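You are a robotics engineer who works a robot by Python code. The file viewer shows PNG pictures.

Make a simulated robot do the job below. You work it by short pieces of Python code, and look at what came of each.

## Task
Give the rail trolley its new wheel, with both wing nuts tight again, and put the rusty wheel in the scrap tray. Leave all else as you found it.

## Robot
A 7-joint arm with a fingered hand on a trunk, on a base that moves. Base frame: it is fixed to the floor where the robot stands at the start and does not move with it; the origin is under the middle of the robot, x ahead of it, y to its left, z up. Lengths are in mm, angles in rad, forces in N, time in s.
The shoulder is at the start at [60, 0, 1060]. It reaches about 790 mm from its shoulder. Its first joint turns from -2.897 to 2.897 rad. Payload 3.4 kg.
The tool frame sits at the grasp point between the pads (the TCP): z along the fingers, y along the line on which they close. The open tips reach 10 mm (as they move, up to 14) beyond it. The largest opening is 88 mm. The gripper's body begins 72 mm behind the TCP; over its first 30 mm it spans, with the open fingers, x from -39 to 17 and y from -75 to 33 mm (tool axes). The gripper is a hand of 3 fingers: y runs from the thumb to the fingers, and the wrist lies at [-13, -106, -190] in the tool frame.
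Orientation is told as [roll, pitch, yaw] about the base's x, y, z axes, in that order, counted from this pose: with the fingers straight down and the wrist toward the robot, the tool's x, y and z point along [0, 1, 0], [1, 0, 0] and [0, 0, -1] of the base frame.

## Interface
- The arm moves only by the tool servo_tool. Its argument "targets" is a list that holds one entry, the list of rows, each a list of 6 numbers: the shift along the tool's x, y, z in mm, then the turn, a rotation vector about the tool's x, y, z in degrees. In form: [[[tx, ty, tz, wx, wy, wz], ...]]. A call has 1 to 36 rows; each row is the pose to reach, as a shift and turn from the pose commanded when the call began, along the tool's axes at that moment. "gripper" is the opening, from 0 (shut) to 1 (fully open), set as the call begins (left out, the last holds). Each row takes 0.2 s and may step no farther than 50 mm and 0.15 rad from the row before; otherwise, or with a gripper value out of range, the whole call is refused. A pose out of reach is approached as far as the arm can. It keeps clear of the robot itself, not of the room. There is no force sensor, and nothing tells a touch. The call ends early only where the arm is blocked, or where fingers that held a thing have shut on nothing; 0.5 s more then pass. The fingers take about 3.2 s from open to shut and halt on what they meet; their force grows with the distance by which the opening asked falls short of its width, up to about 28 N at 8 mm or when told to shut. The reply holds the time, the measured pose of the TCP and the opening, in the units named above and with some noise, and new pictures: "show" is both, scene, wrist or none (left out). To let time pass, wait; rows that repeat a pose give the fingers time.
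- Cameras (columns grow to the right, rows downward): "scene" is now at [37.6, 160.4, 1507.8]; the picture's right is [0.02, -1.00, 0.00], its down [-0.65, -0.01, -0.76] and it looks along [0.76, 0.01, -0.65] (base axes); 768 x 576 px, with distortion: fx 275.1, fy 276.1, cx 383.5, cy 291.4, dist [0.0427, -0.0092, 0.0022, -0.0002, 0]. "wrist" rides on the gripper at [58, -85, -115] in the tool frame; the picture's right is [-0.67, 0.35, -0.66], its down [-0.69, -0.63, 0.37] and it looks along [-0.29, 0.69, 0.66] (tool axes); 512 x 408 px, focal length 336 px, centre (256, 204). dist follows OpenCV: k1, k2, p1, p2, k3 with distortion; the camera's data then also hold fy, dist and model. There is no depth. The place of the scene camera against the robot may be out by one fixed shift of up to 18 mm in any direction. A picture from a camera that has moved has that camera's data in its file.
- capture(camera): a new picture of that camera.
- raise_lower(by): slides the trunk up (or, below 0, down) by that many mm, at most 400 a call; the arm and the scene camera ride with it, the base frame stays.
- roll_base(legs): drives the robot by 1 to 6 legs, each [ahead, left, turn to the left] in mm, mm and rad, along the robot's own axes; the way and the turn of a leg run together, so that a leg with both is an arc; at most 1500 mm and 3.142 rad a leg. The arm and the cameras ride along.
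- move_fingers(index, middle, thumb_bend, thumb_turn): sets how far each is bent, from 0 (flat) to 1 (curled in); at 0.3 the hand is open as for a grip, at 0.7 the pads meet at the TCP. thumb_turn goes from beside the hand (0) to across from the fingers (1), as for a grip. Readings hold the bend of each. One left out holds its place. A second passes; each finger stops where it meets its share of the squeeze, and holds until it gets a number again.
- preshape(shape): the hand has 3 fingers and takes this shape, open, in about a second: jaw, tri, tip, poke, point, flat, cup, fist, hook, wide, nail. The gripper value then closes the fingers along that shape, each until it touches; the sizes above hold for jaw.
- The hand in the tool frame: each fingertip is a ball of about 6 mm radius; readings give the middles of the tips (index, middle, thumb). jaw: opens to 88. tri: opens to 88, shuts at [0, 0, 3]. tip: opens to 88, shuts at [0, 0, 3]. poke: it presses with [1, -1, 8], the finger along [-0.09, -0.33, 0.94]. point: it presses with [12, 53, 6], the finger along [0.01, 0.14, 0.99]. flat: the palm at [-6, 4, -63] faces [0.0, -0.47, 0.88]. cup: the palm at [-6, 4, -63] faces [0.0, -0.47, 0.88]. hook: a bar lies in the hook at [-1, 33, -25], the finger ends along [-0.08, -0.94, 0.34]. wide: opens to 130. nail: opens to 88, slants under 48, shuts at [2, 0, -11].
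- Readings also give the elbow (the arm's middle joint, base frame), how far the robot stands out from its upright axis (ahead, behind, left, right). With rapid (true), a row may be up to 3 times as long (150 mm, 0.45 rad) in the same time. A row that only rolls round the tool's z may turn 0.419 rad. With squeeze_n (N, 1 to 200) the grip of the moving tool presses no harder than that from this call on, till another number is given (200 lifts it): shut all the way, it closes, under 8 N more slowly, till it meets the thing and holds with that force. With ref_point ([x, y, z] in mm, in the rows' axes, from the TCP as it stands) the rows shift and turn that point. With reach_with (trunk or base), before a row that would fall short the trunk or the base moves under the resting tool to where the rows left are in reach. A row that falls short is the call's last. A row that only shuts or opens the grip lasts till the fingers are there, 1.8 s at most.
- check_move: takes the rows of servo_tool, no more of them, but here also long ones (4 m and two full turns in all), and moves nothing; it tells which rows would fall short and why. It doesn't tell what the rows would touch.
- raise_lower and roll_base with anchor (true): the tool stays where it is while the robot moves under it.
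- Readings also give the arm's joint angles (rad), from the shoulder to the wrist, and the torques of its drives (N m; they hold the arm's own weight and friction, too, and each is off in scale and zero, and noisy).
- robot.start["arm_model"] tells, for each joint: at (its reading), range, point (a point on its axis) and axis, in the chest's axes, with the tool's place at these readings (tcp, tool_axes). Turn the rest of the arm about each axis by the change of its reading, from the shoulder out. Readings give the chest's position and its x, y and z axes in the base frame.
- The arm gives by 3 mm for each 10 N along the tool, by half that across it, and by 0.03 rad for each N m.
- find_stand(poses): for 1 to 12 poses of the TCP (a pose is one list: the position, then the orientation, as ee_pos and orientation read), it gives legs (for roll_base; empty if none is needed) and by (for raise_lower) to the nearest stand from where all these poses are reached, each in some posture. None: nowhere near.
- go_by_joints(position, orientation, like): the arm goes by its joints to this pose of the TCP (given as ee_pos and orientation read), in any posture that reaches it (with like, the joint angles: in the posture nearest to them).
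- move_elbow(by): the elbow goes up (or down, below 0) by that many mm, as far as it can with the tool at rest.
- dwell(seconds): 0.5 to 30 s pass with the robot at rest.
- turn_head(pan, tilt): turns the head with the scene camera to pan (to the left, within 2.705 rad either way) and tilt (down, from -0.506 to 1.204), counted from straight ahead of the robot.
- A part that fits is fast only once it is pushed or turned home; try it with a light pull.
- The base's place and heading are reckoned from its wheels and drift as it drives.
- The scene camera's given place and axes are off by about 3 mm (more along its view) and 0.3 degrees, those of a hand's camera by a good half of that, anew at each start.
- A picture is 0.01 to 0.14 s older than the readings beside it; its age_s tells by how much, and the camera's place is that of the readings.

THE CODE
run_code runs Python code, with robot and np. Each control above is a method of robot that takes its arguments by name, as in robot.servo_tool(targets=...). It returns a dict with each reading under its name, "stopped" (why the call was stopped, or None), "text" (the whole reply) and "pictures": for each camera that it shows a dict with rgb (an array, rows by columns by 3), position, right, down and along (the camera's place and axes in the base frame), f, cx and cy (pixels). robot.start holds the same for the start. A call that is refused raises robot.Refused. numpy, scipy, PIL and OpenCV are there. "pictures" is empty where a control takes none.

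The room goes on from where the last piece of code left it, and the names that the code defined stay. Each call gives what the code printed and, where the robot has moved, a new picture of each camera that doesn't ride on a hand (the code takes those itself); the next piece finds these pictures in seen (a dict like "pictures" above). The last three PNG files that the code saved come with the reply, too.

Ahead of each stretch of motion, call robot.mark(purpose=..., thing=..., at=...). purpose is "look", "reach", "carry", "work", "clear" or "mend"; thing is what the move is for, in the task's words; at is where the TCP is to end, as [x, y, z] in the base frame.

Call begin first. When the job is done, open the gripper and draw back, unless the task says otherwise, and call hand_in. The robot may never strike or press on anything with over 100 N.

Request:
begin()

```text
The code runs in /workdir/runs/start0.
time_s: 0.0
ee_pos: [448.0, -66.9, 1153.8]
orientation: [0.001, -0.001, -0.001]
opening: 87.5
shape: jaw
bend: [0.3, 0.3, 0.3, 0.97]
fingertips: [[5.4, 48.7, 1.4], [-8.7, 50.0, 3.1], [-0.3, -50.2, 1.7]]
joint angles: [0.147, -0.202, -0.11, 1.812, 0.169, 0.909, -0.323]
joint torques: [-0.04, -4.09, 0.2, -4.92, 0.13, -0.42, 0.03]
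elbow: [42.8, 1.8, 1322.3]
trunk travel left (down, up): [-533.0, 57.0]
robot x, y, heading: [-1.9, 0.7, 0.002]
stands out: [512.0, 245.0, 237.0, 237.0]
chest position: [-0.7, 0.1, 1061.1]
chest axes: [[1.0, 0.0, 0.0006], [0.0, 1.0, -0.0005], [-0.0006, 0.0005, 1.0]]
head pan, tilt: [0.017, 0.705]
at 0 s; pictures: scene
```

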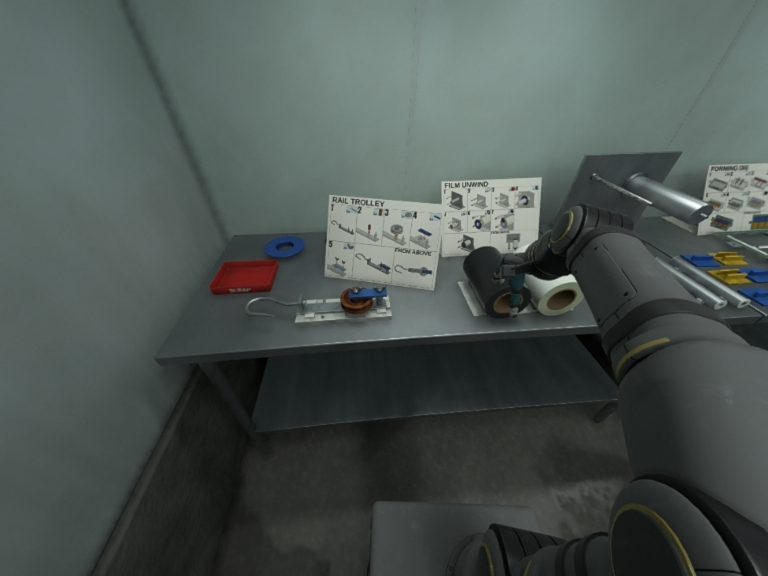

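```python
from PIL import Image
import cv2, json
print(robot.start.keys())
print(robot.start['text'])
print(robot.start['arm_model'])
p=robot.start['pictures']['scene']
print({k:v for k,v in p.items() if k!='rgb'})
def crop(p,box,s,name):
    im=Image.fromarray(p['rgb'] if isinstance(p,dict) else p).crop(box)
    im=im.resize((int(im.width*s),int(im.height*s)),Image.LANCZOS); im.save(name)
crop(p,(190,170,470,350),5,'a.png')
crop(p,(310,185,450,300),9,'b.png')
r=robot.capture(camera='wrist')
Image.fromarray(r['pictures']['wrist']['rgb']).save('w.png')
```

```text
dict_keys(['stopped', 'text', 'time_s', 'ee_pos', 'orientation', 'opening', 'shape', 'bend', 'fingertips', 'joint angles', 'joint torques', 'elbow', 'trunk travel left (down, up)', 'robot x, y, heading', 'stands out', 'chest position', 'chest axes', 'head pan, tilt', 'pictures', 'arm_model'])
time_s: 0.0
ee_pos: [448.0, -66.9, 1153.8]
orientation: [0.001, -0.001, -0.001]
opening: 87.5
shape: jaw
bend: [0.3, 0.3, 0.3, 0.97]
fingertips: [[5.4, 48.7, 1.4], [-8.7, 50.0, 3.1], [-0.3, -50.2, 1.7]]
joint angles: [0.147, -0.202, -0.11, 1.812, 0.169, 0.909, -0.323]
joint torques: [-0.04, -4.09, 0.2, -4.92, 0.13, -0.42, 0.03]
elbow: [42.8, 1.8, 1322.3]
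trunk travel left (down, up): [-533.0, 57.0]
robot x, y, heading: [-1.9, 0.7, 0.002]
stands out: [512.0, 245.0, 237.0, 237.0]
chest position: [-0.7, 0.1, 1061.1]
chest axes: [[1.0, 0.0, 0.0006], [0.0, 1.0, -0.0005], [-0.0006, 0.0005, 1.0]]
head pan, tilt: [0.017, 0.705]
{'at': [0.14591, -0.20193, -0.10978, 1.81148, 0.16982, 0.90932, -0.32201], 'range': [[-2.86234, 2.86234], [-1.46608, 2.05949], [-2.56563, 2.56563], [0.03491, 2.56563], [-2.86234, 2.86234], [-2.00713, 2.00713], [-3.00197, 3.00197]], 'point': [[60.5, -0.4, -153.2], [60.6, -0.5, 0.3], [45.1, 1.8, 76.9], [41.5, -1.6, 262.2], [138.9, -27.5, 292.4], [343.2, -80.2, 283.8], [385.3, -80.2, 227.9]], 'axis': [[-0.0006, 0.0005, -1.0], [0.1454, 0.9894, 0.0004], [-0.1978, 0.0287, 0.9798], [0.2508, 0.9678, 0.0223], [0.9675, -0.2497, -0.0407], [0.2529, 0.9485, 0.1908], [0.6014, 0.0004, -0.7989]], 'slides': [False, False, False, False, False, False, False], 'tcp': [449.0, -67.5, 94.0], 'tool_axes': [[0.0, 1.0, 0.0005], [1.0, 0.0, -0.0005], [-0.0005, 0.0005, -1.0]]}
{'position': array([  37.6,  160.4, 1507.8]), 'right': array([ 1.780e-02, -9.998e-01,  5.000e-04]), 'down': array([-0.6475, -0.0119, -0.762 ]), 'along': array([ 0.7619,  0.0133, -0.6476]), 'f': 275.1, 'cx': 383.5, 'cy': 291.4, 'fy': 276.1, 'dist': array([ 0.0427, -0.0092,  0.0022, -0.0002,  0.    ]), 'model': 'radial', 'age_s': 0.03}
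at 0 s; pictures: a.png, b.png, w.png
```

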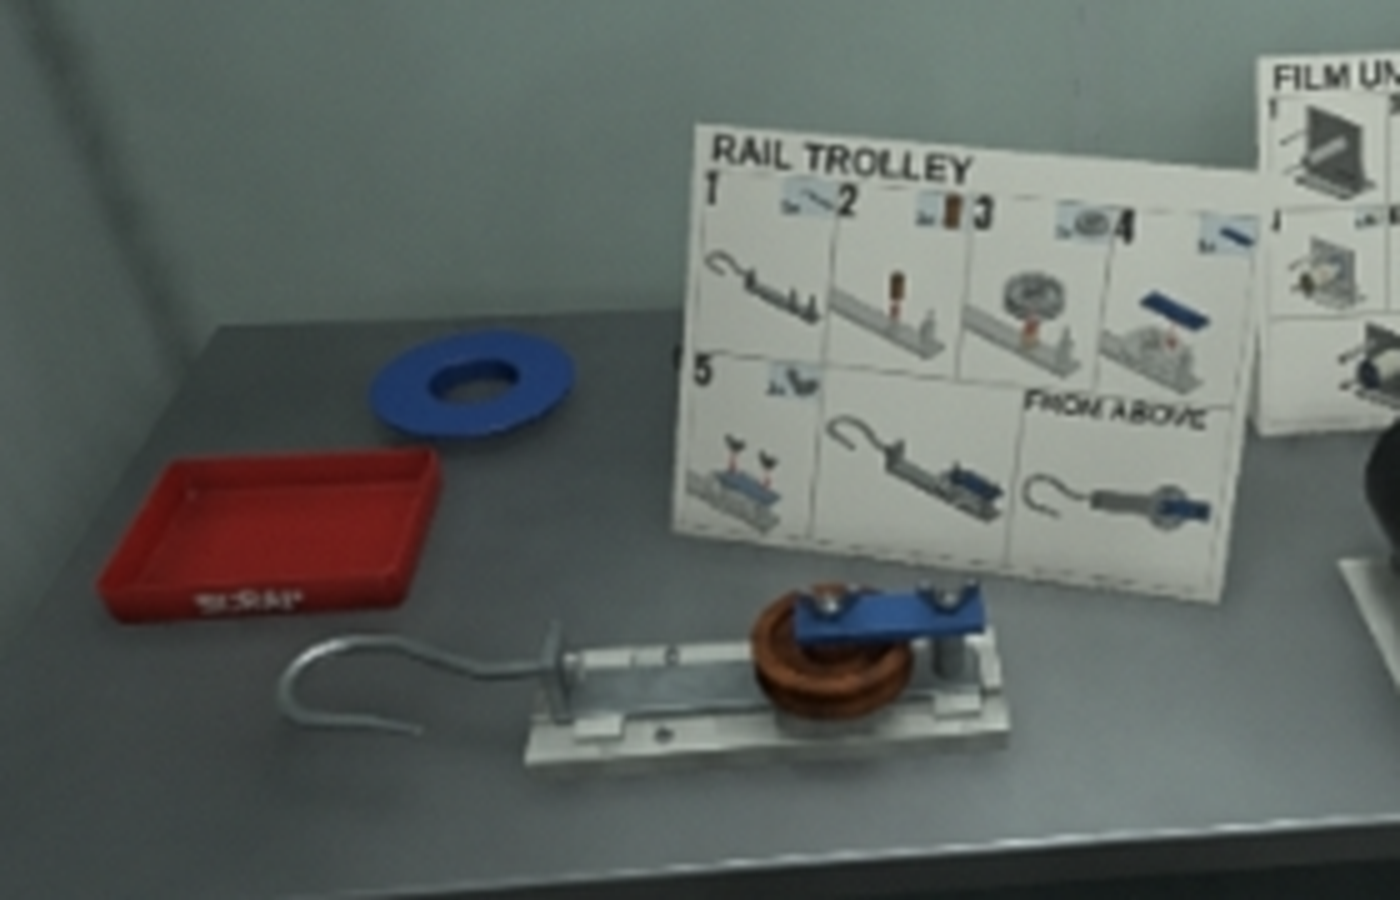

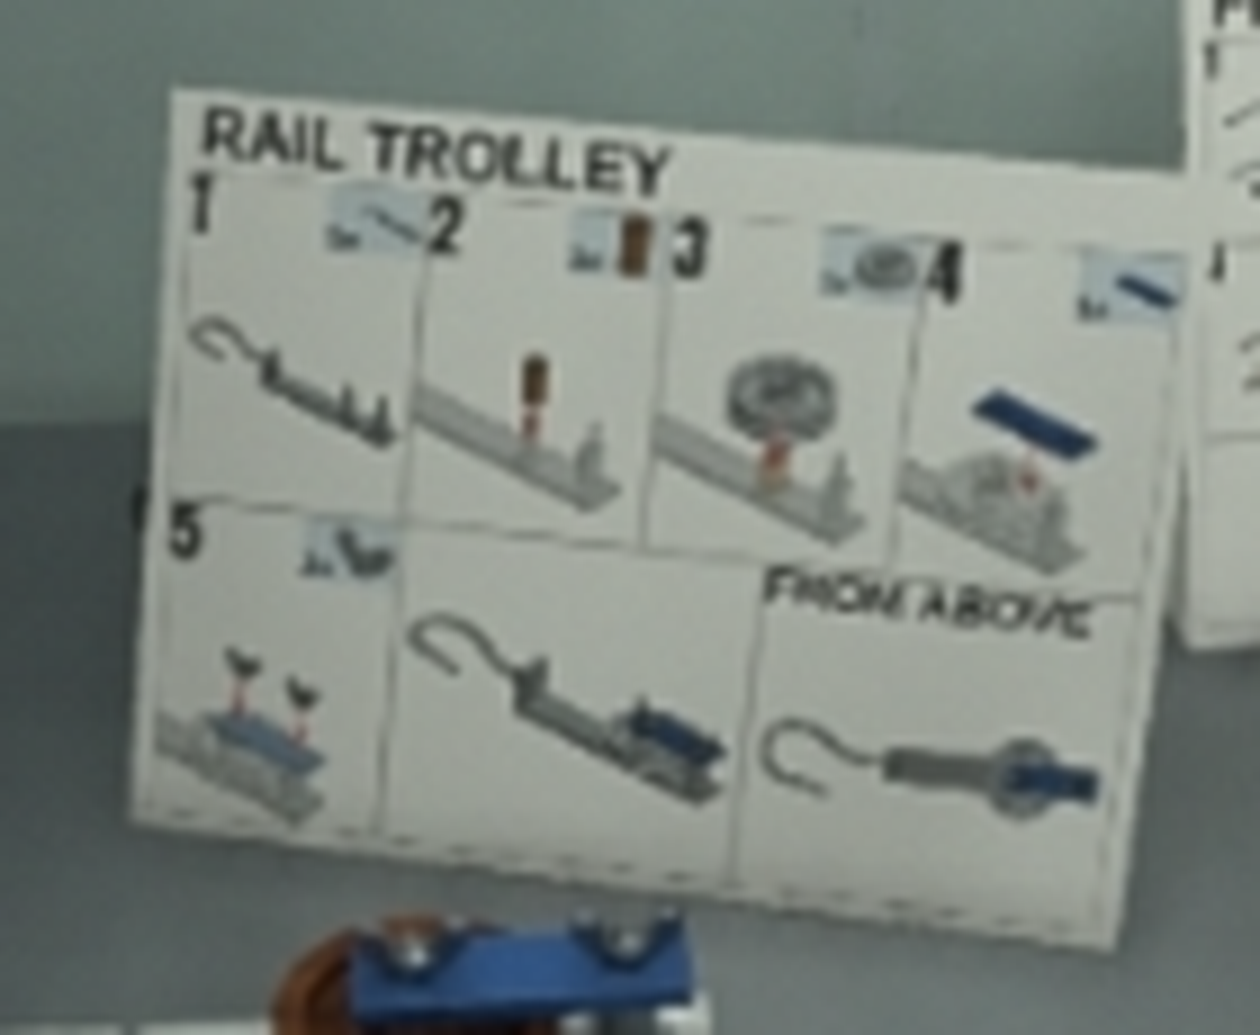

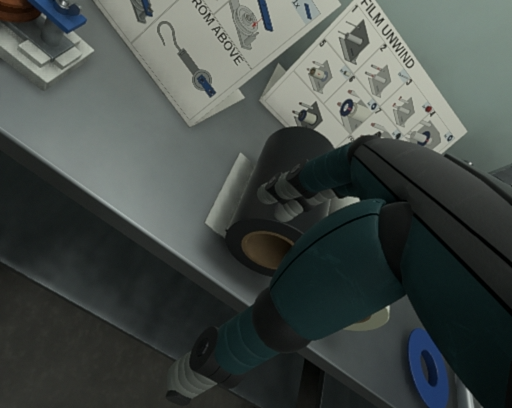

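```python
crop(p,(430,140,768,370),4,'a.png')
crop(p,(0,130,768,480),2,'b.png')
crop(r['pictures']['wrist'],(0,0,512,408),2.5,'w.png')
```

```text
at 0 s; pictures: a.png, b.png, w.png
```

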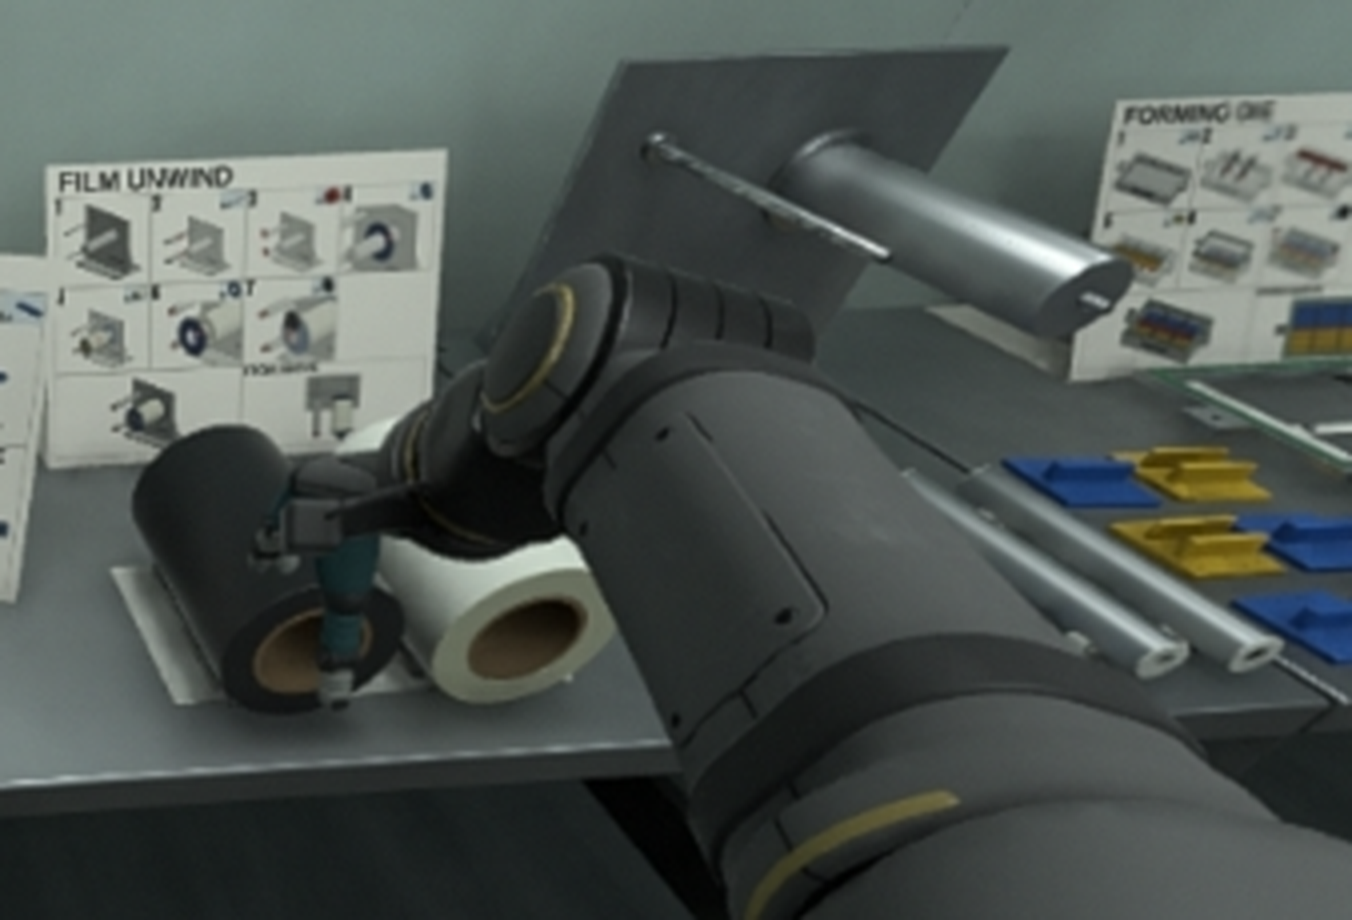

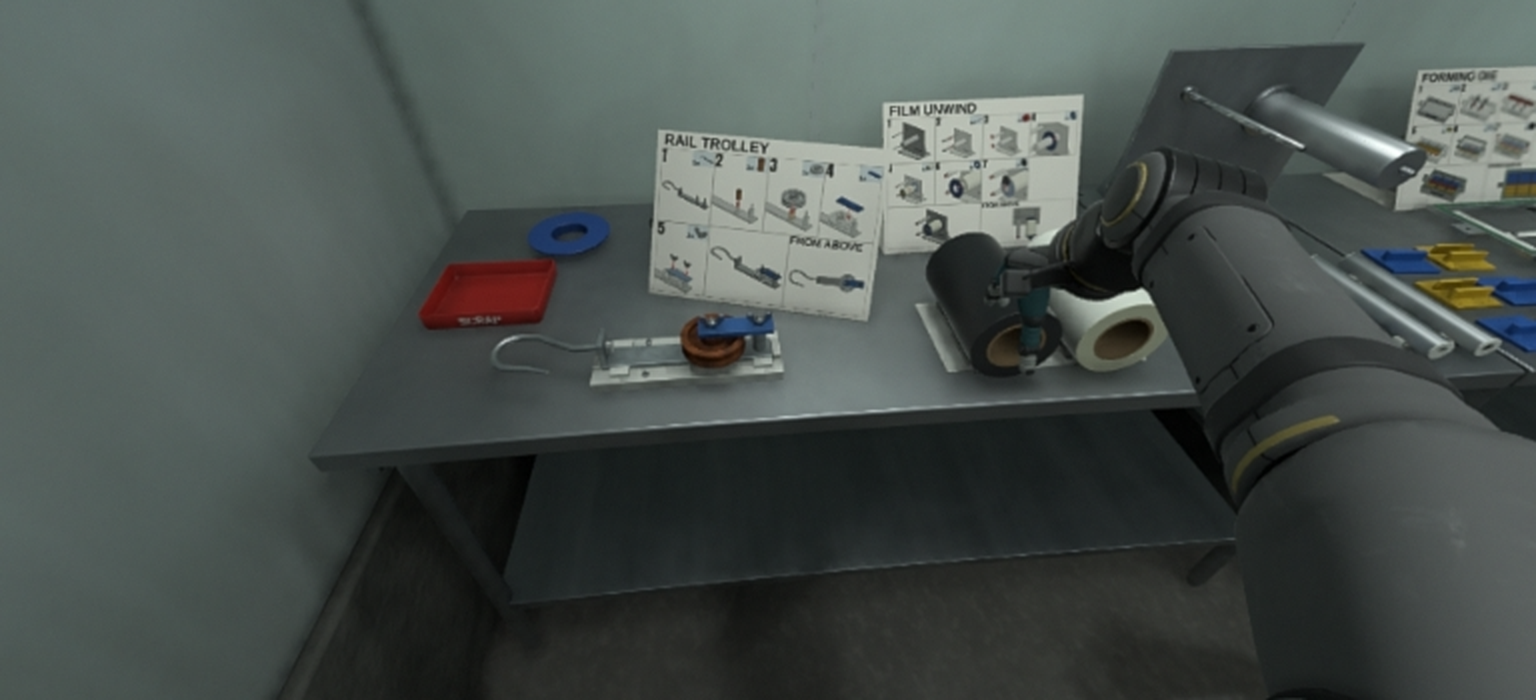

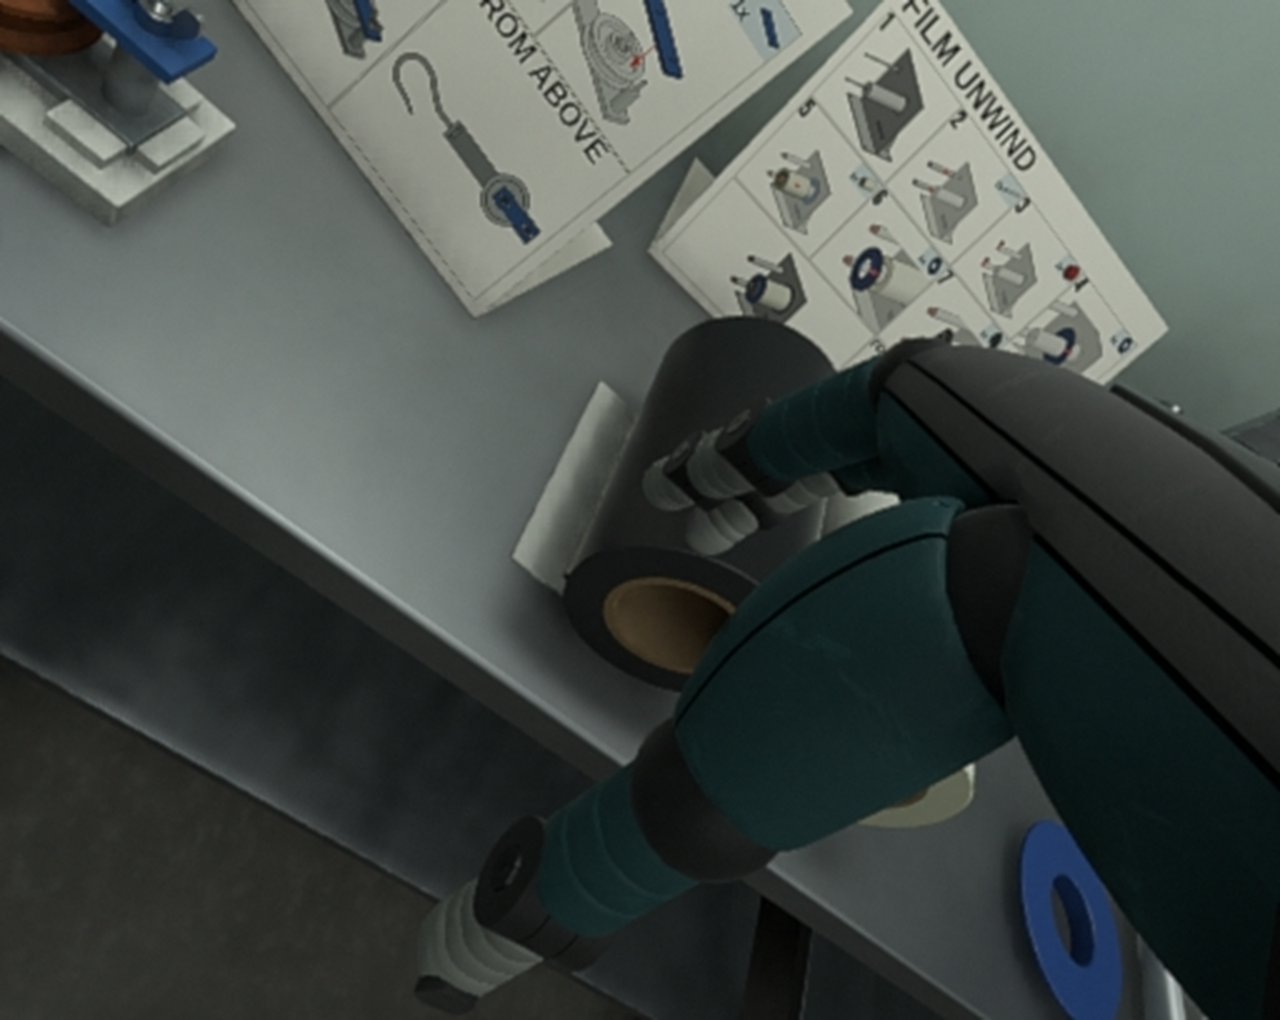

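```python
from scipy.spatial.transform import Rotation as Rot
np.set_printoptions(precision=2,suppress=True,linewidth=160)
def ray(p,uv):
    K=np.array([[p['f'],0,p['cx']],[0,p.get('fy',p['f']),p['cy']],[0,0,1.]])
    d=np.array(p.get('dist',np.zeros(5)),float)
    x=cv2.undistortPoints(np.array([[uv]],float),K,d)[0,0]
    v=x[0]*np.array(p['right'])+x[1]*np.array(p['down'])+np.array(p['along'])
    return np.array(p['position'],float),v/np.linalg.norm(v)
def atz(p,uv,z):
    o,v=ray(p,uv); return o+v*(z-o[2])/v[2]
def proj(p,P):
    P=np.atleast_2d(np.array(P,float))-p['position']
    M=np.array([p['right'],p['down'],p['along']]).T
    c=np.linalg.solve(M,P.T).T
    K=np.array([[p['f'],0,p['cx']],[0,p.get('fy',p['f']),p['cy']],[0,0,1.]])
    d=np.array(p.get('dist',np.zeros(5)),float)
    return cv2.projectPoints(np.ascontiguousarray(c),np.zeros(3),np.zeros(3),K,d)[0][:,0]
def tri(*obs):
    A=np.zeros((3,3));b=np.zeros(3);rs=[]
    for p,uv in obs:
        o,v=ray(p,uv);M=np.eye(3)-np.outer(v,v);A+=M;b+=M@o;rs.append((o,M))
    X=np.linalg.solve(A,b)
    return X,[round(float(np.linalg.norm(M@(X-o))),1) for o,M in rs]
s0=p; w0=r['pictures']['wrist']
print({k:v for k,v in w0.items() if k!='rgb'})
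# card bottom right
print(tri((s0,(310+1117/9-.5,185+950/9-.5)),(w0,(477/2.5-.5,317/2.5-.5))))
# card top right
print(tri((s0,(441.5,204)),(w0,(853/2.5-.5,12/2.5-.5))))
# jig front right top corner
print(tri((s0,(190+1010/5-.5,170+730/5-.5)),(w0,(115/2.5-.5,207/2.5-.5))))
# plate front right
print(tri((s0,(190+984/5-.5,170+623/5-.5)),(w0,(168/2.5-.5,72/2.5-.5))))
```

```text
{'position': array([ 362.6,   -9.4, 1269.1]), 'right': array([ 0.35, -0.67,  0.66]), 'down': array([-0.63, -0.69, -0.37]), 'along': array([ 0.7 , -0.28, -0.66]), 'f': 336.3, 'cx': 256.0, 'cy': 204.0, 'age_s': 0.042}
(array([801.05,  -6.78, 869.09]), [0.7, 0.7])
(array([ 972.89,  -29.55, 1119.16]), [5.6, 5.6])
(array([648.13, 145.76, 889.87]), [0.3, 0.3])
(array([678.92, 162.75, 950.61]), [1.0, 1.0])
at 0 s; pictures: none, as the robot has not moved
```

```python
for n,uv,z in [('corner FL',(155,358),870),('edge',(595,325),870),('back L',(234,235),870),('tray fl',(210,287),895),('tray fr',(272,285),895),('tray br',(278,260),895),('tray bl',(224,262),895),('blue',(284,246),880),('dark',(325,241),880),('nut1',(355.5,291),958),('nut2',(379,289),958),('card bl',(324,276),870),('hook',(246,308),900),('wheel',(356,299),925),('leg',(256,432),0),('shelf',(256,430),200)]:
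    print(n,atz(s0,uv,z))
```

```text
corner FL [498.21 792.93 870.  ]
edge [ 642.49 -480.33  870.  ]
back L [1179.22  874.13  870.  ]
tray fl [772.16 772.4  895.  ]
tray fr [786.47 565.1  895.  ]
tray br [941.99 592.31 895.  ]
tray bl [923.72 794.15 895.  ]
blue [1071.91  610.25  880.  ]
dark [1118.57  441.11  880.  ]
nut1 [684.78 258.22 958.  ]
nut2 [695.69 185.92 958.  ]
card bl [874.55 402.55 870.  ]
hook [664.83 605.29 900.  ]
wheel [684.67 258.77 925.  ]
leg [670.26 837.77   0.  ]
shelf [594.95 751.23 200.  ]
at 0 s; pictures: none, as the robot has not moved
```

```python
robot.mark(purpose='look',thing='new wheel',at=[448,-67,1154])
r=robot.turn_head(pan=-1.05,tilt=0.55)
print(r['text'])
s1=r['pictures']['scene']
crop(s1,(0,100,768,500),2,'a.png')
```

```text
time_s: 1.7
ee_pos: [447.7, -66.8, 1153.6]
orientation: [0.001, -0.003, -0.001]
opening: 87.7
shape: jaw
bend: [0.3, 0.3, 0.3, 0.97]
fingertips: [[5.4, 48.7, 1.4], [-8.7, 50.0, 3.1], [-0.3, -50.2, 1.7]]
joint angles: [0.147, -0.204, -0.11, 1.813, 0.169, 0.908, -0.321]
joint torques: [-0.02, -4.02, 0.23, -4.9, 0.13, -0.42, 0.04]
elbow: [37.2, 0.5, 1322.1]
trunk travel left (down, up): [-533.0, 57.0]
robot x, y, heading: [-1.9, 0.7, 0.002]
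stands out: [511.0, 245.0, 237.0, 237.0]
chest position: [-0.7, 0.1, 1061.1]
chest axes: [[1.0, 0.0, 0.0006], [0.0, 1.0, -0.0004], [-0.0006, 0.0004, 1.0]]
head pan, tilt: [-1.051, 0.548]
at 2 s; pictures: scene, a.png
```

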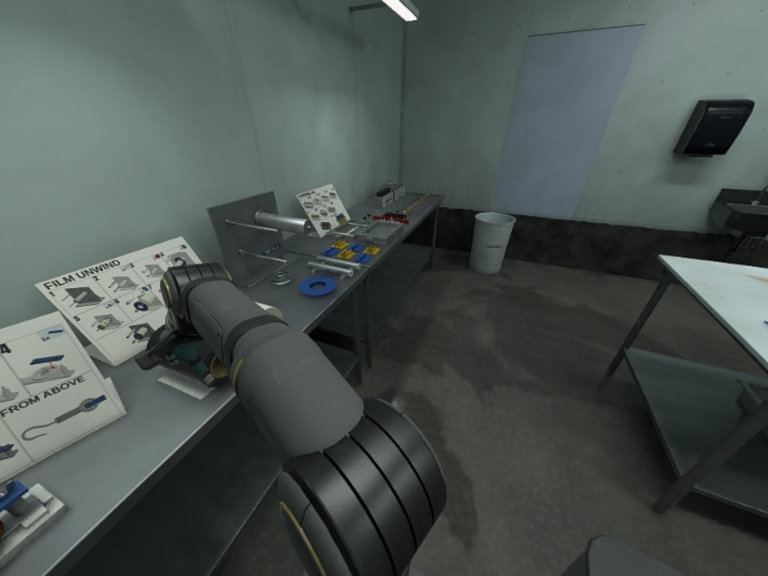

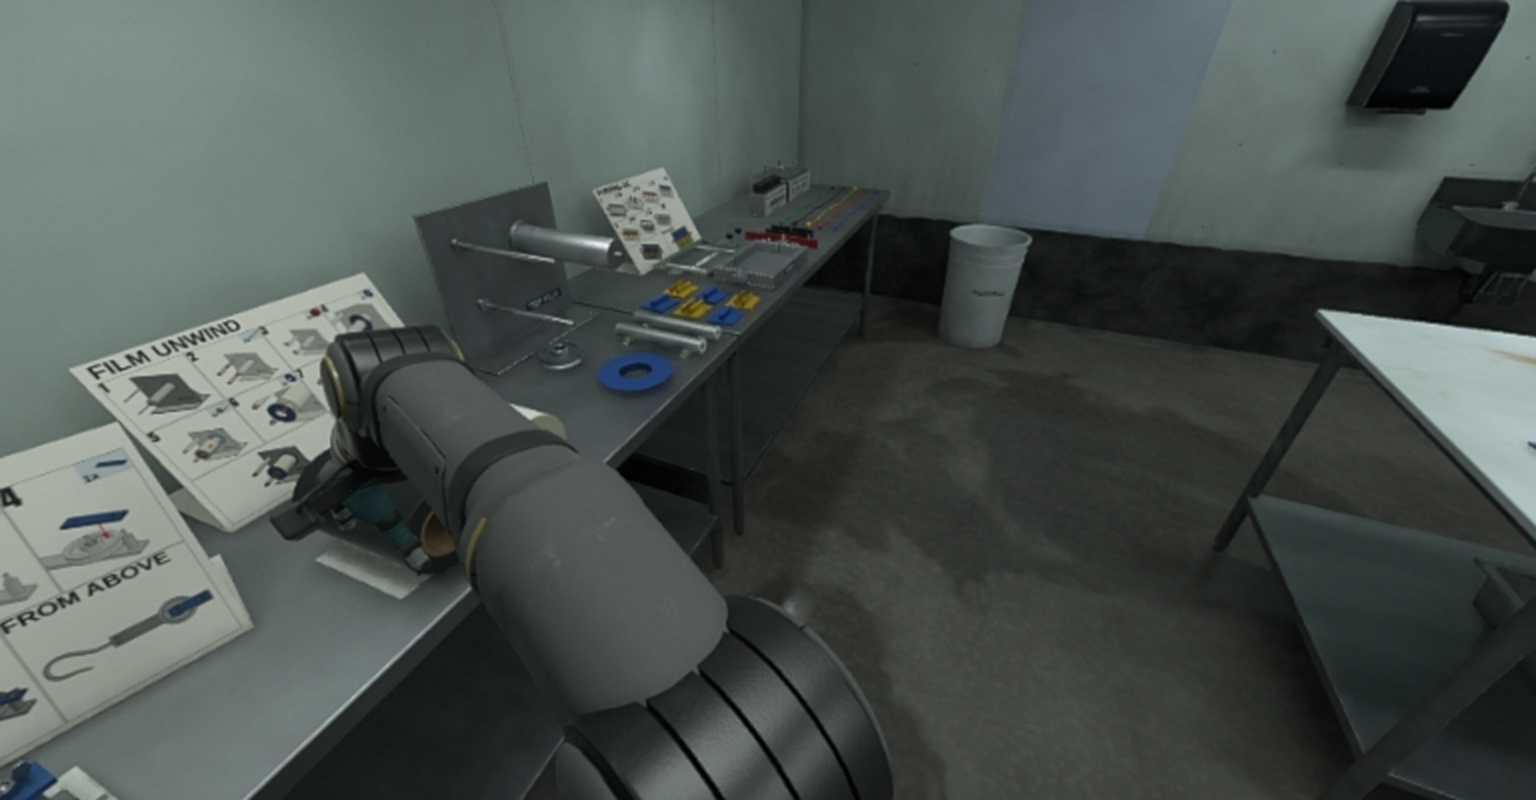

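```python
def avg(cam,n=6):
    ps=[robot.capture(camera=cam)['pictures'][cam] for i in range(n)]
    q=dict(ps[-1]); q['rgb']=np.mean([x['rgb'].astype(float) for x in ps],0).round().astype(np.uint8)
    for k in ['position','right','down','along']: q[k]=np.mean([x[k] for x in ps],0)
    return q
s1=avg('scene')
crop(s1,(230,240,350,310),11,'a.png')
crop(s1,(290,170,450,280),8,'b.png')
print({k:v for k,v in s1.items() if k!='rgb'})
for uv in [(280,277),(269,277),(291,277),(317,286),(241,287),(300,256),(362,280),(305,331)]: print(uv,atz(s1,uv,885),atz(s1,uv,870))
```

```text
{'position': array([  -8.6,   67.3, 1523.8]), 'right': array([-0.87, -0.5 , -0.  ]), 'down': array([-0.26,  0.45, -0.85]), 'along': array([ 0.42, -0.74, -0.52]), 'f': 275.1, 'cx': 383.5, 'cy': 291.4, 'fy': 276.1, 'dist': array([ 0.04, -0.01,  0.  , -0.  ,  0.  ]), 'model': 'radial', 'age_s': 0.04}
(280, 277) [1013.77 -709.38  885.  ] [1037.77 -727.61  870.  ]
(269, 277) [1059.5  -683.27  885.  ] [1084.58 -700.89  870.  ]
(291, 277) [ 967.89 -735.57  885.  ] [ 990.82 -754.42  870.  ]
(317, 286) [ 800.47 -731.5   885.  ] [ 819.47 -750.25  870.  ]
(241, 287) [1091.97 -555.51  885.  ] [1117.81 -570.13  870.  ]
(300, 256) [1108.12 -939.89  885.  ] [1134.35 -963.54  870.  ]
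(362, 280) [ 652.41 -881.18  885.  ] [ 667.93 -903.45  870.  ]
(305, 331) [ 621.45 -465.35  885.  ] [ 636.24 -477.86  870.  ]
at 2 s; pictures: a.png, b.png
```

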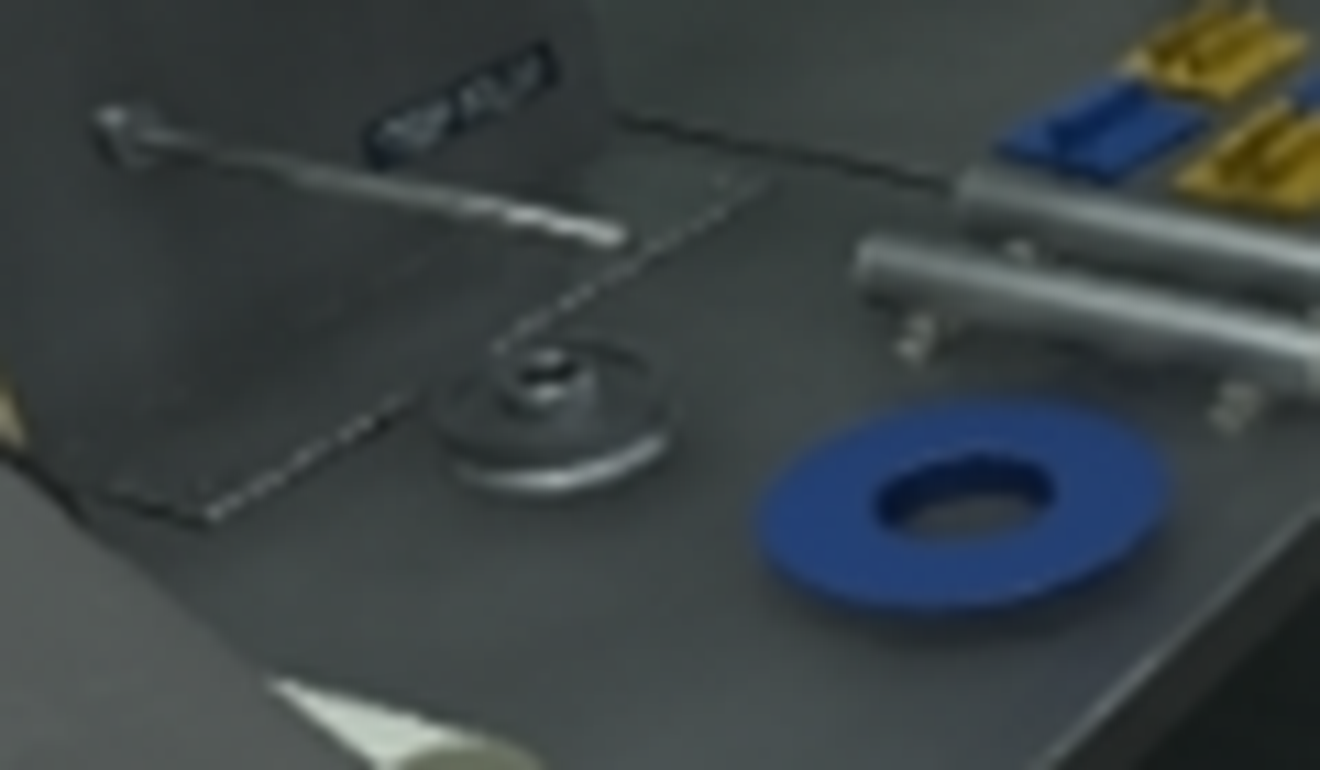

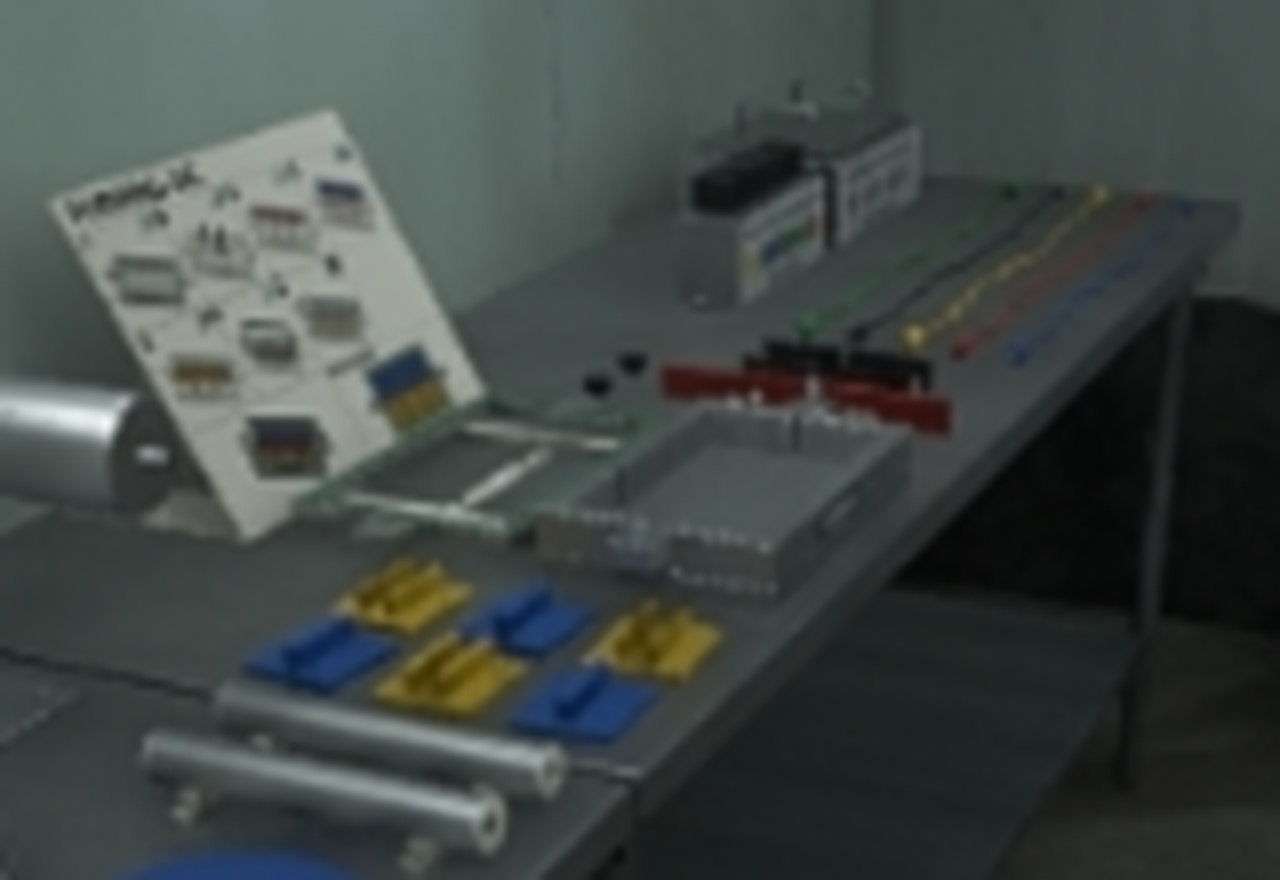

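```python
AM=robot.start['arm_model']
q0=np.array(AM['at']);PT=np.array(AM['point']);AX=np.array(AM['axis']);RG=np.array(AM['range'])
AX=AX/np.linalg.norm(AX,axis=1)[:,None]
def fk(q,full=False):
    R=np.eye(3);t=np.zeros(3);ps=[];axs=[]
    for i in range(7):
        ps.append(R@PT[i]+t);axs.append(R@AX[i])
        Ri=cv2.Rodrigues(AX[i]*(q[i]-q0[i]))[0]
        t=t+R@(PT[i]-Ri@PT[i]);R=R@Ri
    P=R@np.array(AM['tcp'])+t;RR=R@np.array(AM['tool_axes']).T
    return (P,RR,np.array(ps),np.array(axs)) if full else (P,RR)
def jac(q):
    P,R,ps,axs=fk(q,True)
    return np.vstack([np.cross(axs,P-ps).T,axs.T])
R0=np.array([[0,1,0],[1,0,0],[0,0,-1.]]).T
def Rof(o): return Rot.from_euler('xyz',o).as_matrix()@R0
def oof(R): return Rot.from_matrix(R@R0.T).as_euler('xyz')
def ik(P,R,q,n=40):
    q=q.copy()
    for k in range(n):
        p_,r_=fk(q);e=np.r_[(P-p_)/300,Rot.from_matrix(R@r_.T).as_rotvec()]
        if np.linalg.norm(e)<1e-4: break
        J=jac(q);J[:3]/=300
        dq=J.T@np.linalg.solve(J@J.T+1e-4*np.eye(6),e)
        q=np.clip(q+dq*min(1,.3/np.abs(dq).max()),RG[:,0],RG[:,1])
    return q,np.linalg.norm(e)
for d in [400,450,500,550]:
  for y in [0,100]:
    P=np.array([d,y,955-1060.])
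    qq,e=ik(P,Rof([0,0,0]),q0);out=[]
    for sg in (1,-1):
        q=qq.copy()
        for a in range(0,200,5):
            q2,e=ik(P,Rof([0,0,sg*np.radians(a)]),q)
            if e>1e-3: break
            q=q2
        out.append((sg*a,q))
    print(d,y,qq,*out)
for z in (300,500,700): print(z,atz(s0,(372,502),z),atz(s0,(533,507),z),atz(s1,(598,537),z))
print(robot.find_stand(poses=[[690,220,955,0,0,a] for a in (-1.6,-.8,0,.8,1.6)]))
print(robot.find_stand(poses=[[690,220,955,0,0,a] for a in (-1.6,-.8,0,.8,1.6)]+[[850,680,920,0,0,.7]]))
```

```text
400 0 [ 0.09 -0.22  0.03  2.5   0.18  0.22 -0.21] (155, array([-0.36,  0.57, -0.59,  1.61,  0.47,  1.71, -2.97])) (-195, array([ 2.33, -0.99,  1.84,  1.57,  0.75,  1.95,  2.77]))
400 100 [ 0.41 -0.22  0.73  2.45 -0.27  0.26  0.6 ] (180, array([-0.46,  0.58, -0.31,  1.5 ,  0.31,  1.72, -2.97])) (-195, array([ 2.14, -0.97,  1.91,  1.51,  0.83,  1.97,  2.98]))
450 0 [ 0.09 -0.03  0.05  2.31  0.13  0.22 -0.16] (180, array([ 0.08,  0.72,  0.13,  1.26, -0.  ,  1.81, -3.  ])) (-165, array([ 0.02,  0.68,  0.18,  1.32, -0.23,  1.79,  2.97]))
450 100 [ 0.28  0.02  0.59  2.26 -0.68  0.3   0.89] (195, array([ 0.14,  0.89,  0.74,  1.17, -0.39,  1.9 , -2.83])) (-145, array([-0.1 ,  0.75,  0.43,  1.26, -0.41,  1.83,  2.98]))
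500 0 [ 0.06  0.14  0.02  2.11  0.07  0.25 -0.1 ] (175, array([ 0.23,  1.03,  0.52,  0.81, -0.24,  2.  , -2.79])) (-175, array([-0.28,  1.  , -0.5 ,  0.85,  0.25,  1.99,  2.84]))
500 100 [-0.01  0.18  0.27  2.06 -0.65  0.33  0.81] (165, array([ 0.24,  1.21,  1.12,  0.77, -0.52,  1.98, -2.26])) (-150, array([-0.32,  0.98, -0.  ,  0.8 , -0.19,  1.98,  2.83]))
550 0 [ 0.03  0.31 -0.01  1.89  0.07  0.3  -0.09] (130, array([ 0.28,  1.23,  0.64,  0.44, -0.05,  1.92, -2.12])) (-140, array([-0.36,  1.19, -0.74,  0.56,  0.19,  1.96,  2.26]))
550 100 [-0.13  0.34  0.11  1.84 -0.49  0.37  0.63] (135, array([ 0.12,  1.32,  1.04,  0.37, -0.4 ,  1.92, -1.96])) (-120, array([-0.45,  1.11, -0.27,  0.59, -0.25,  1.89,  2.26]))
300 [315.81 205.31 300.  ] [ 317.08 -355.45  300.  ] [-445.23 -647.07  300.  ]
500 [269.74 197.88 500.  ] [ 270.8  -270.03  500.  ] [-373.88 -530.33  500.  ]
700 [223.67 190.44 700.  ] [ 224.52 -184.61  700.  ] [-302.52 -413.58  700.  ]
{'stopped': None, 'text': 'legs: [[225.0, 150.0, 0.0]]\nby: 0.0', 'legs': [[225.0, 150.0, 0.0]], 'by': 0.0, 'pictures': {}}
{'stopped': None, 'text': 'legs: [[300.0, 375.0, 0.0]]\nby: 0.0', 'legs': [[300.0, 375.0, 0.0]], 'by': 0.0, 'pictures': {}}
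at 2 s; pictures: scene
```

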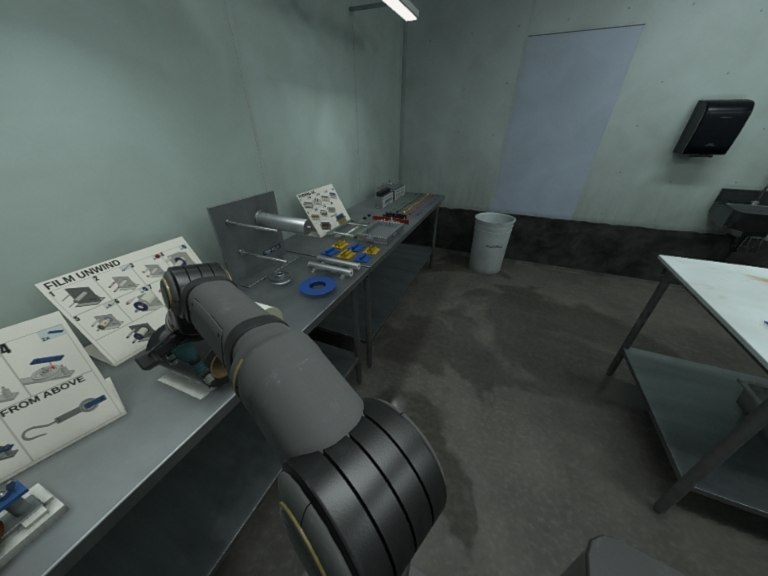

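```python
robot.mark(purpose='reach',thing='wing nuts of the rail trolley',at=[696,105,1154])
robot.turn_head(pan=0.0,tilt=0.75)
r=robot.roll_base(legs=[[251,106,0.111]])
print(r['text'])
s2=avg('scene');w2=avg('wrist')
u=proj(s2,[690,220,940])[0].astype(int);print(u)
crop(s2,(u[0]-100,u[1]-50,u[0]+60,u[1]+50),8,'a.png')
crop(w2,(0,0,512,408),2.5,'w.png')
```

```text
time_s: 5.5
ee_pos: [703.0, 103.9, 1153.1]
orientation: [0.001, -0.003, 0.117]
opening: 87.7
shape: jaw
bend: [0.3, 0.3, 0.3, 0.97]
fingertips: [[5.4, 48.7, 1.4], [-8.7, 50.0, 3.1], [-0.3, -50.2, 1.7]]
joint angles: [0.147, -0.204, -0.11, 1.813, 0.169, 0.908, -0.321]
joint torques: [-0.07, -4.3, 0.17, -4.66, 0.21, -0.5, 0.01]
elbow: [290.1, 120.9, 1318.8]
trunk travel left (down, up): [-533.0, 57.0]
robot x, y, heading: [250.6, 117.8, 0.116]
stands out: [511.0, 275.0, 280.0, 270.0]
chest position: [248.1, 119.7, 1059.1]
chest axes: [[0.9931, 0.1171, 0.001], [-0.1171, 0.9931, -0.0001], [-0.001, 0.0, 1.0]]
head pan, tilt: [0.002, 0.75]
[427 344]
at 5 s; pictures: scene, a.png, w.png
```

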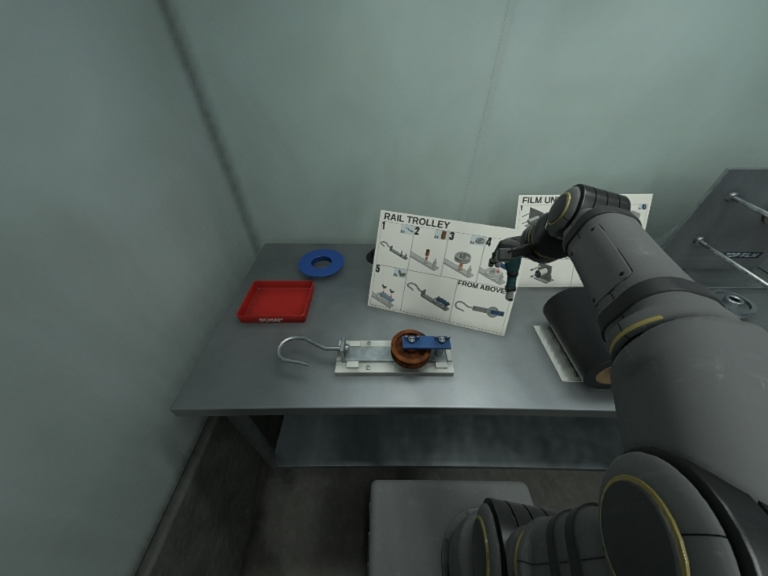

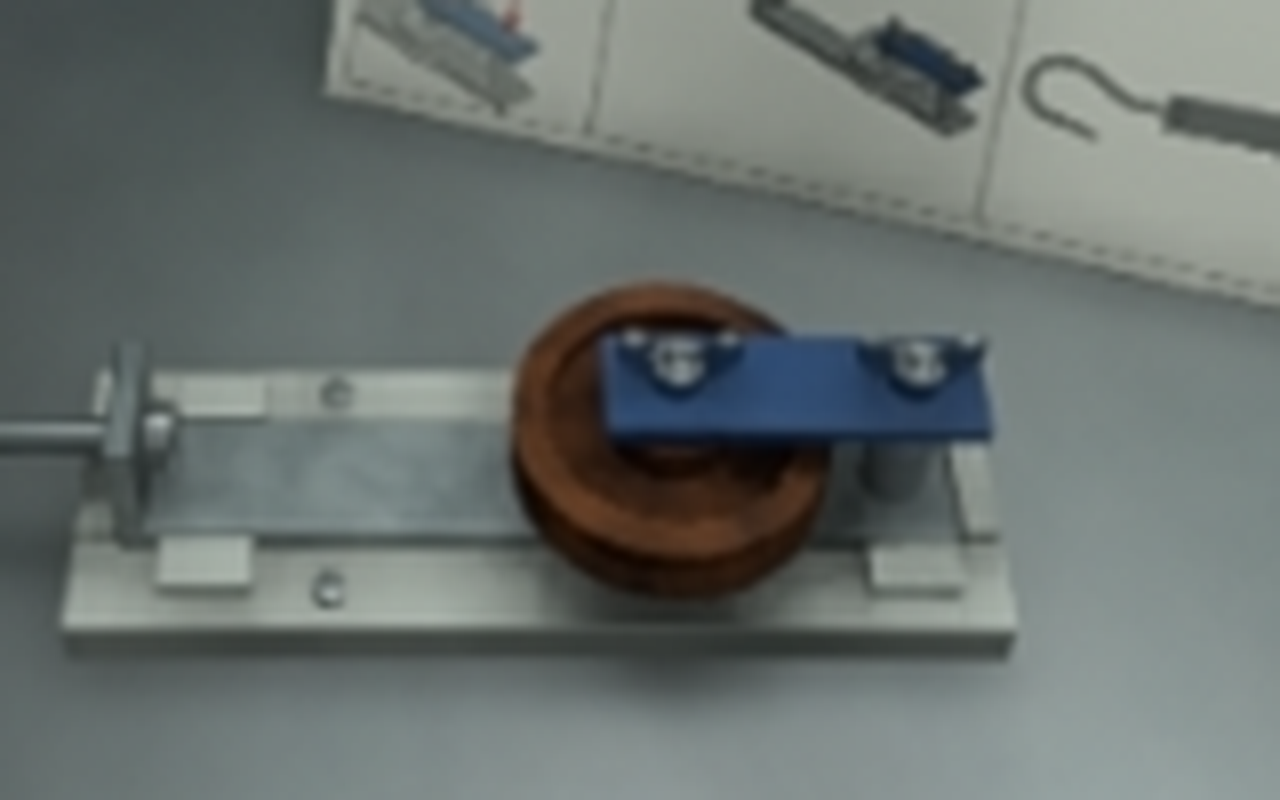

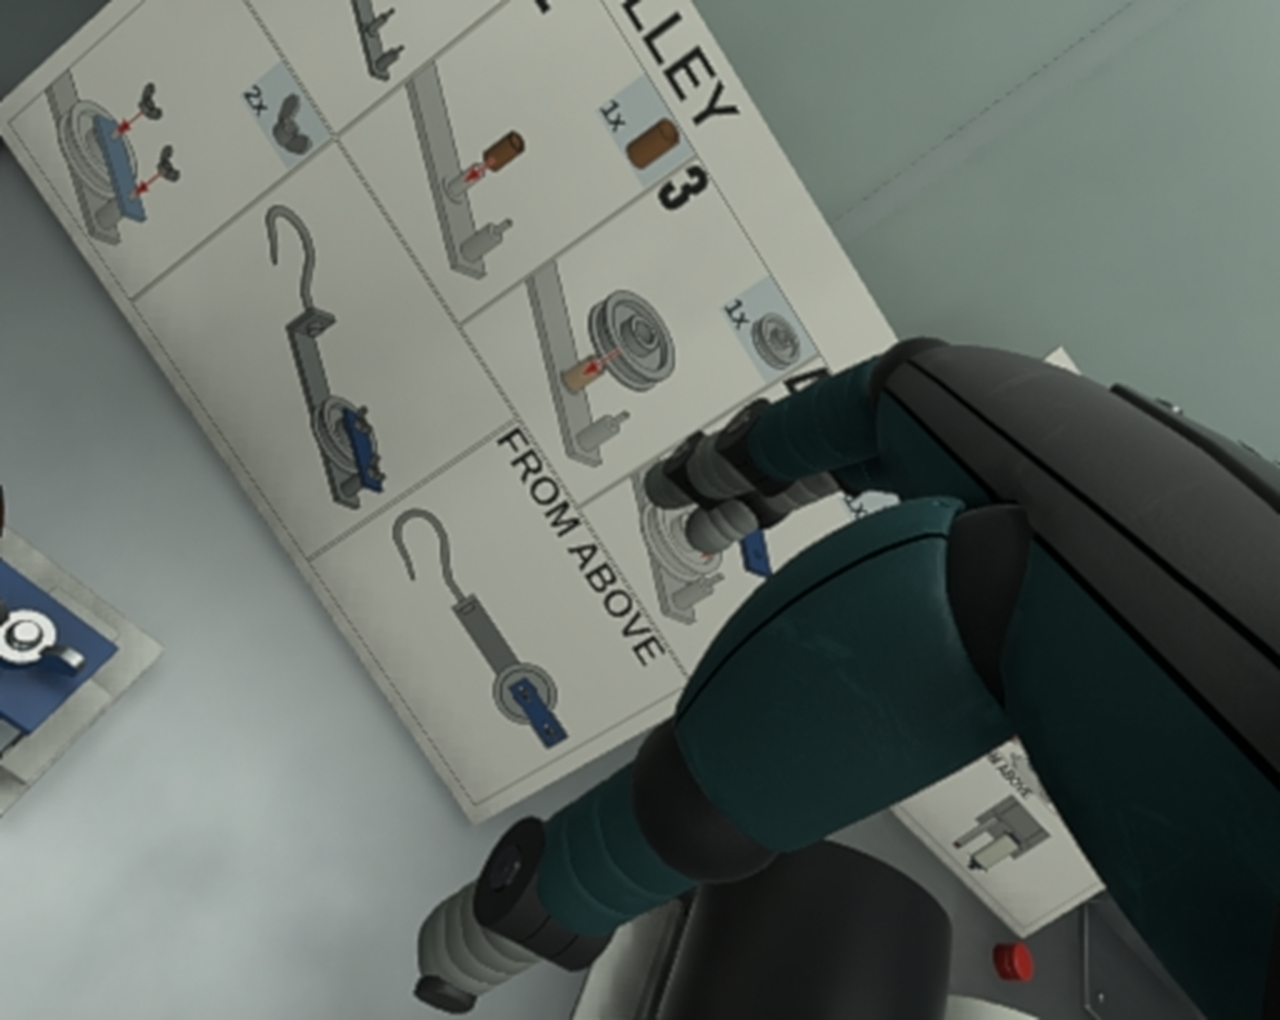

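```python
from scipy.spatial.transform import Slerp
S={}
def sync(r):
    S['P']=np.array(r['ee_pos'],float);S['R']=Rof(r['orientation']);S['r']=r
sync(r);S['yaw']=0.117
def Ry(deg): return Rof([0,0,np.radians(deg)])
def rows_of(poses):
    return [list(map(float,np.r_[S['R'].T@(P-S['P']),np.degrees(Rot.from_matrix(S['R'].T@R).as_rotvec())])) for P,R in poses]
def path(wps,step=35,ang=0.14,start=None):
    P0,Rr=start if start else (S['P'],S['R']);out=[]
    for w in wps:
        P=np.array(w[0],float);R=w[1] if w[1] is not None else Rr
        st=w[2] if len(w)>2 else step
        rv=Rot.from_matrix(R@Rr.T).as_rotvec()
        n=max(1,int(np.ceil(max(np.linalg.norm(P-P0)/st,np.linalg.norm(rv)/ang)-1e-6)))
        for i in range(1,n+1): out.append((P0+(P-P0)*i/n,Rot.from_rotvec(rv*i/n).as_matrix()@Rr))
        P0,Rr=P,R
    return out
def brief(r):
    e=np.array(r['ee_pos'])-S['P'];er=np.degrees(Rot.from_matrix(Rof(r['orientation'])@S['R'].T).as_rotvec())
    print('t',r['time_s'],'pos',r['ee_pos'],'yaw %.1f'%np.degrees(r['orientation'][2]),'err',e,er,'open',r['opening'],'stop',r['stopped'])
    print('   tips',r['fingertips'],'q',r['joint angles'],'tau',r['joint torques'])
def run(poses,**kw):
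    for i in range(0,len(poses),36):
        ch=poses[i:i+36]
        r=robot.servo_tool(targets=[rows_of(ch)],**kw);kw.pop('gripper',None)
        S['P'],S['R']=ch[-1];S['r']=r
        brief(r)
        if r['stopped']:
            print(r['text']);sync(r);break
    return r
def chk(poses):
    k=max(1,int(np.ceil(len(poses)/36)))
    print(robot.check_move(targets=[rows_of(poses[::-1][::k][::-1])])['text'])
print(atz(s2,(327+680/8-.5,294+362/8-.5),962),atz(s2,(327+918/8-.5,294+362/8-.5),962),tri((s2,(327+918/8-.5,294+362/8-.5)),(w2,(25/2.5-.5,633/2.5-.5))))
robot.mark(purpose='reach',thing='right wing nut',at=[695,185,962])
r=run(path([([690,195,1040],Ry(-25))]),gripper=0.6)
w3=avg('wrist',4);crop(w3,(0,0,512,408),2.5,'w.png')
```

```text
[685.11 261.31 962.  ] [693.92 189.51 962.  ] (array([698.75, 189.73, 956.99]), [1.3, 1.3])
t 7.6 pos [689.9, 197.0, 1040.3] yaw -25.0 err [-0.1  2.   0.3] [-0.12 -0.13 -0.04] open 53.0 stop None
   tips [[4.9, 32.2, 4.3], [-8.5, 32.7, 2.8], [-0.4, -32.7, 3.1]] q [0.288, -0.15, 0.492, 2.115, -0.553, 0.75, 1.103] tau [0.19, -3.32, -0.42, -5.05, -0.35, -0.29, 0.05]
at 8 s; pictures: scene, w.png
```

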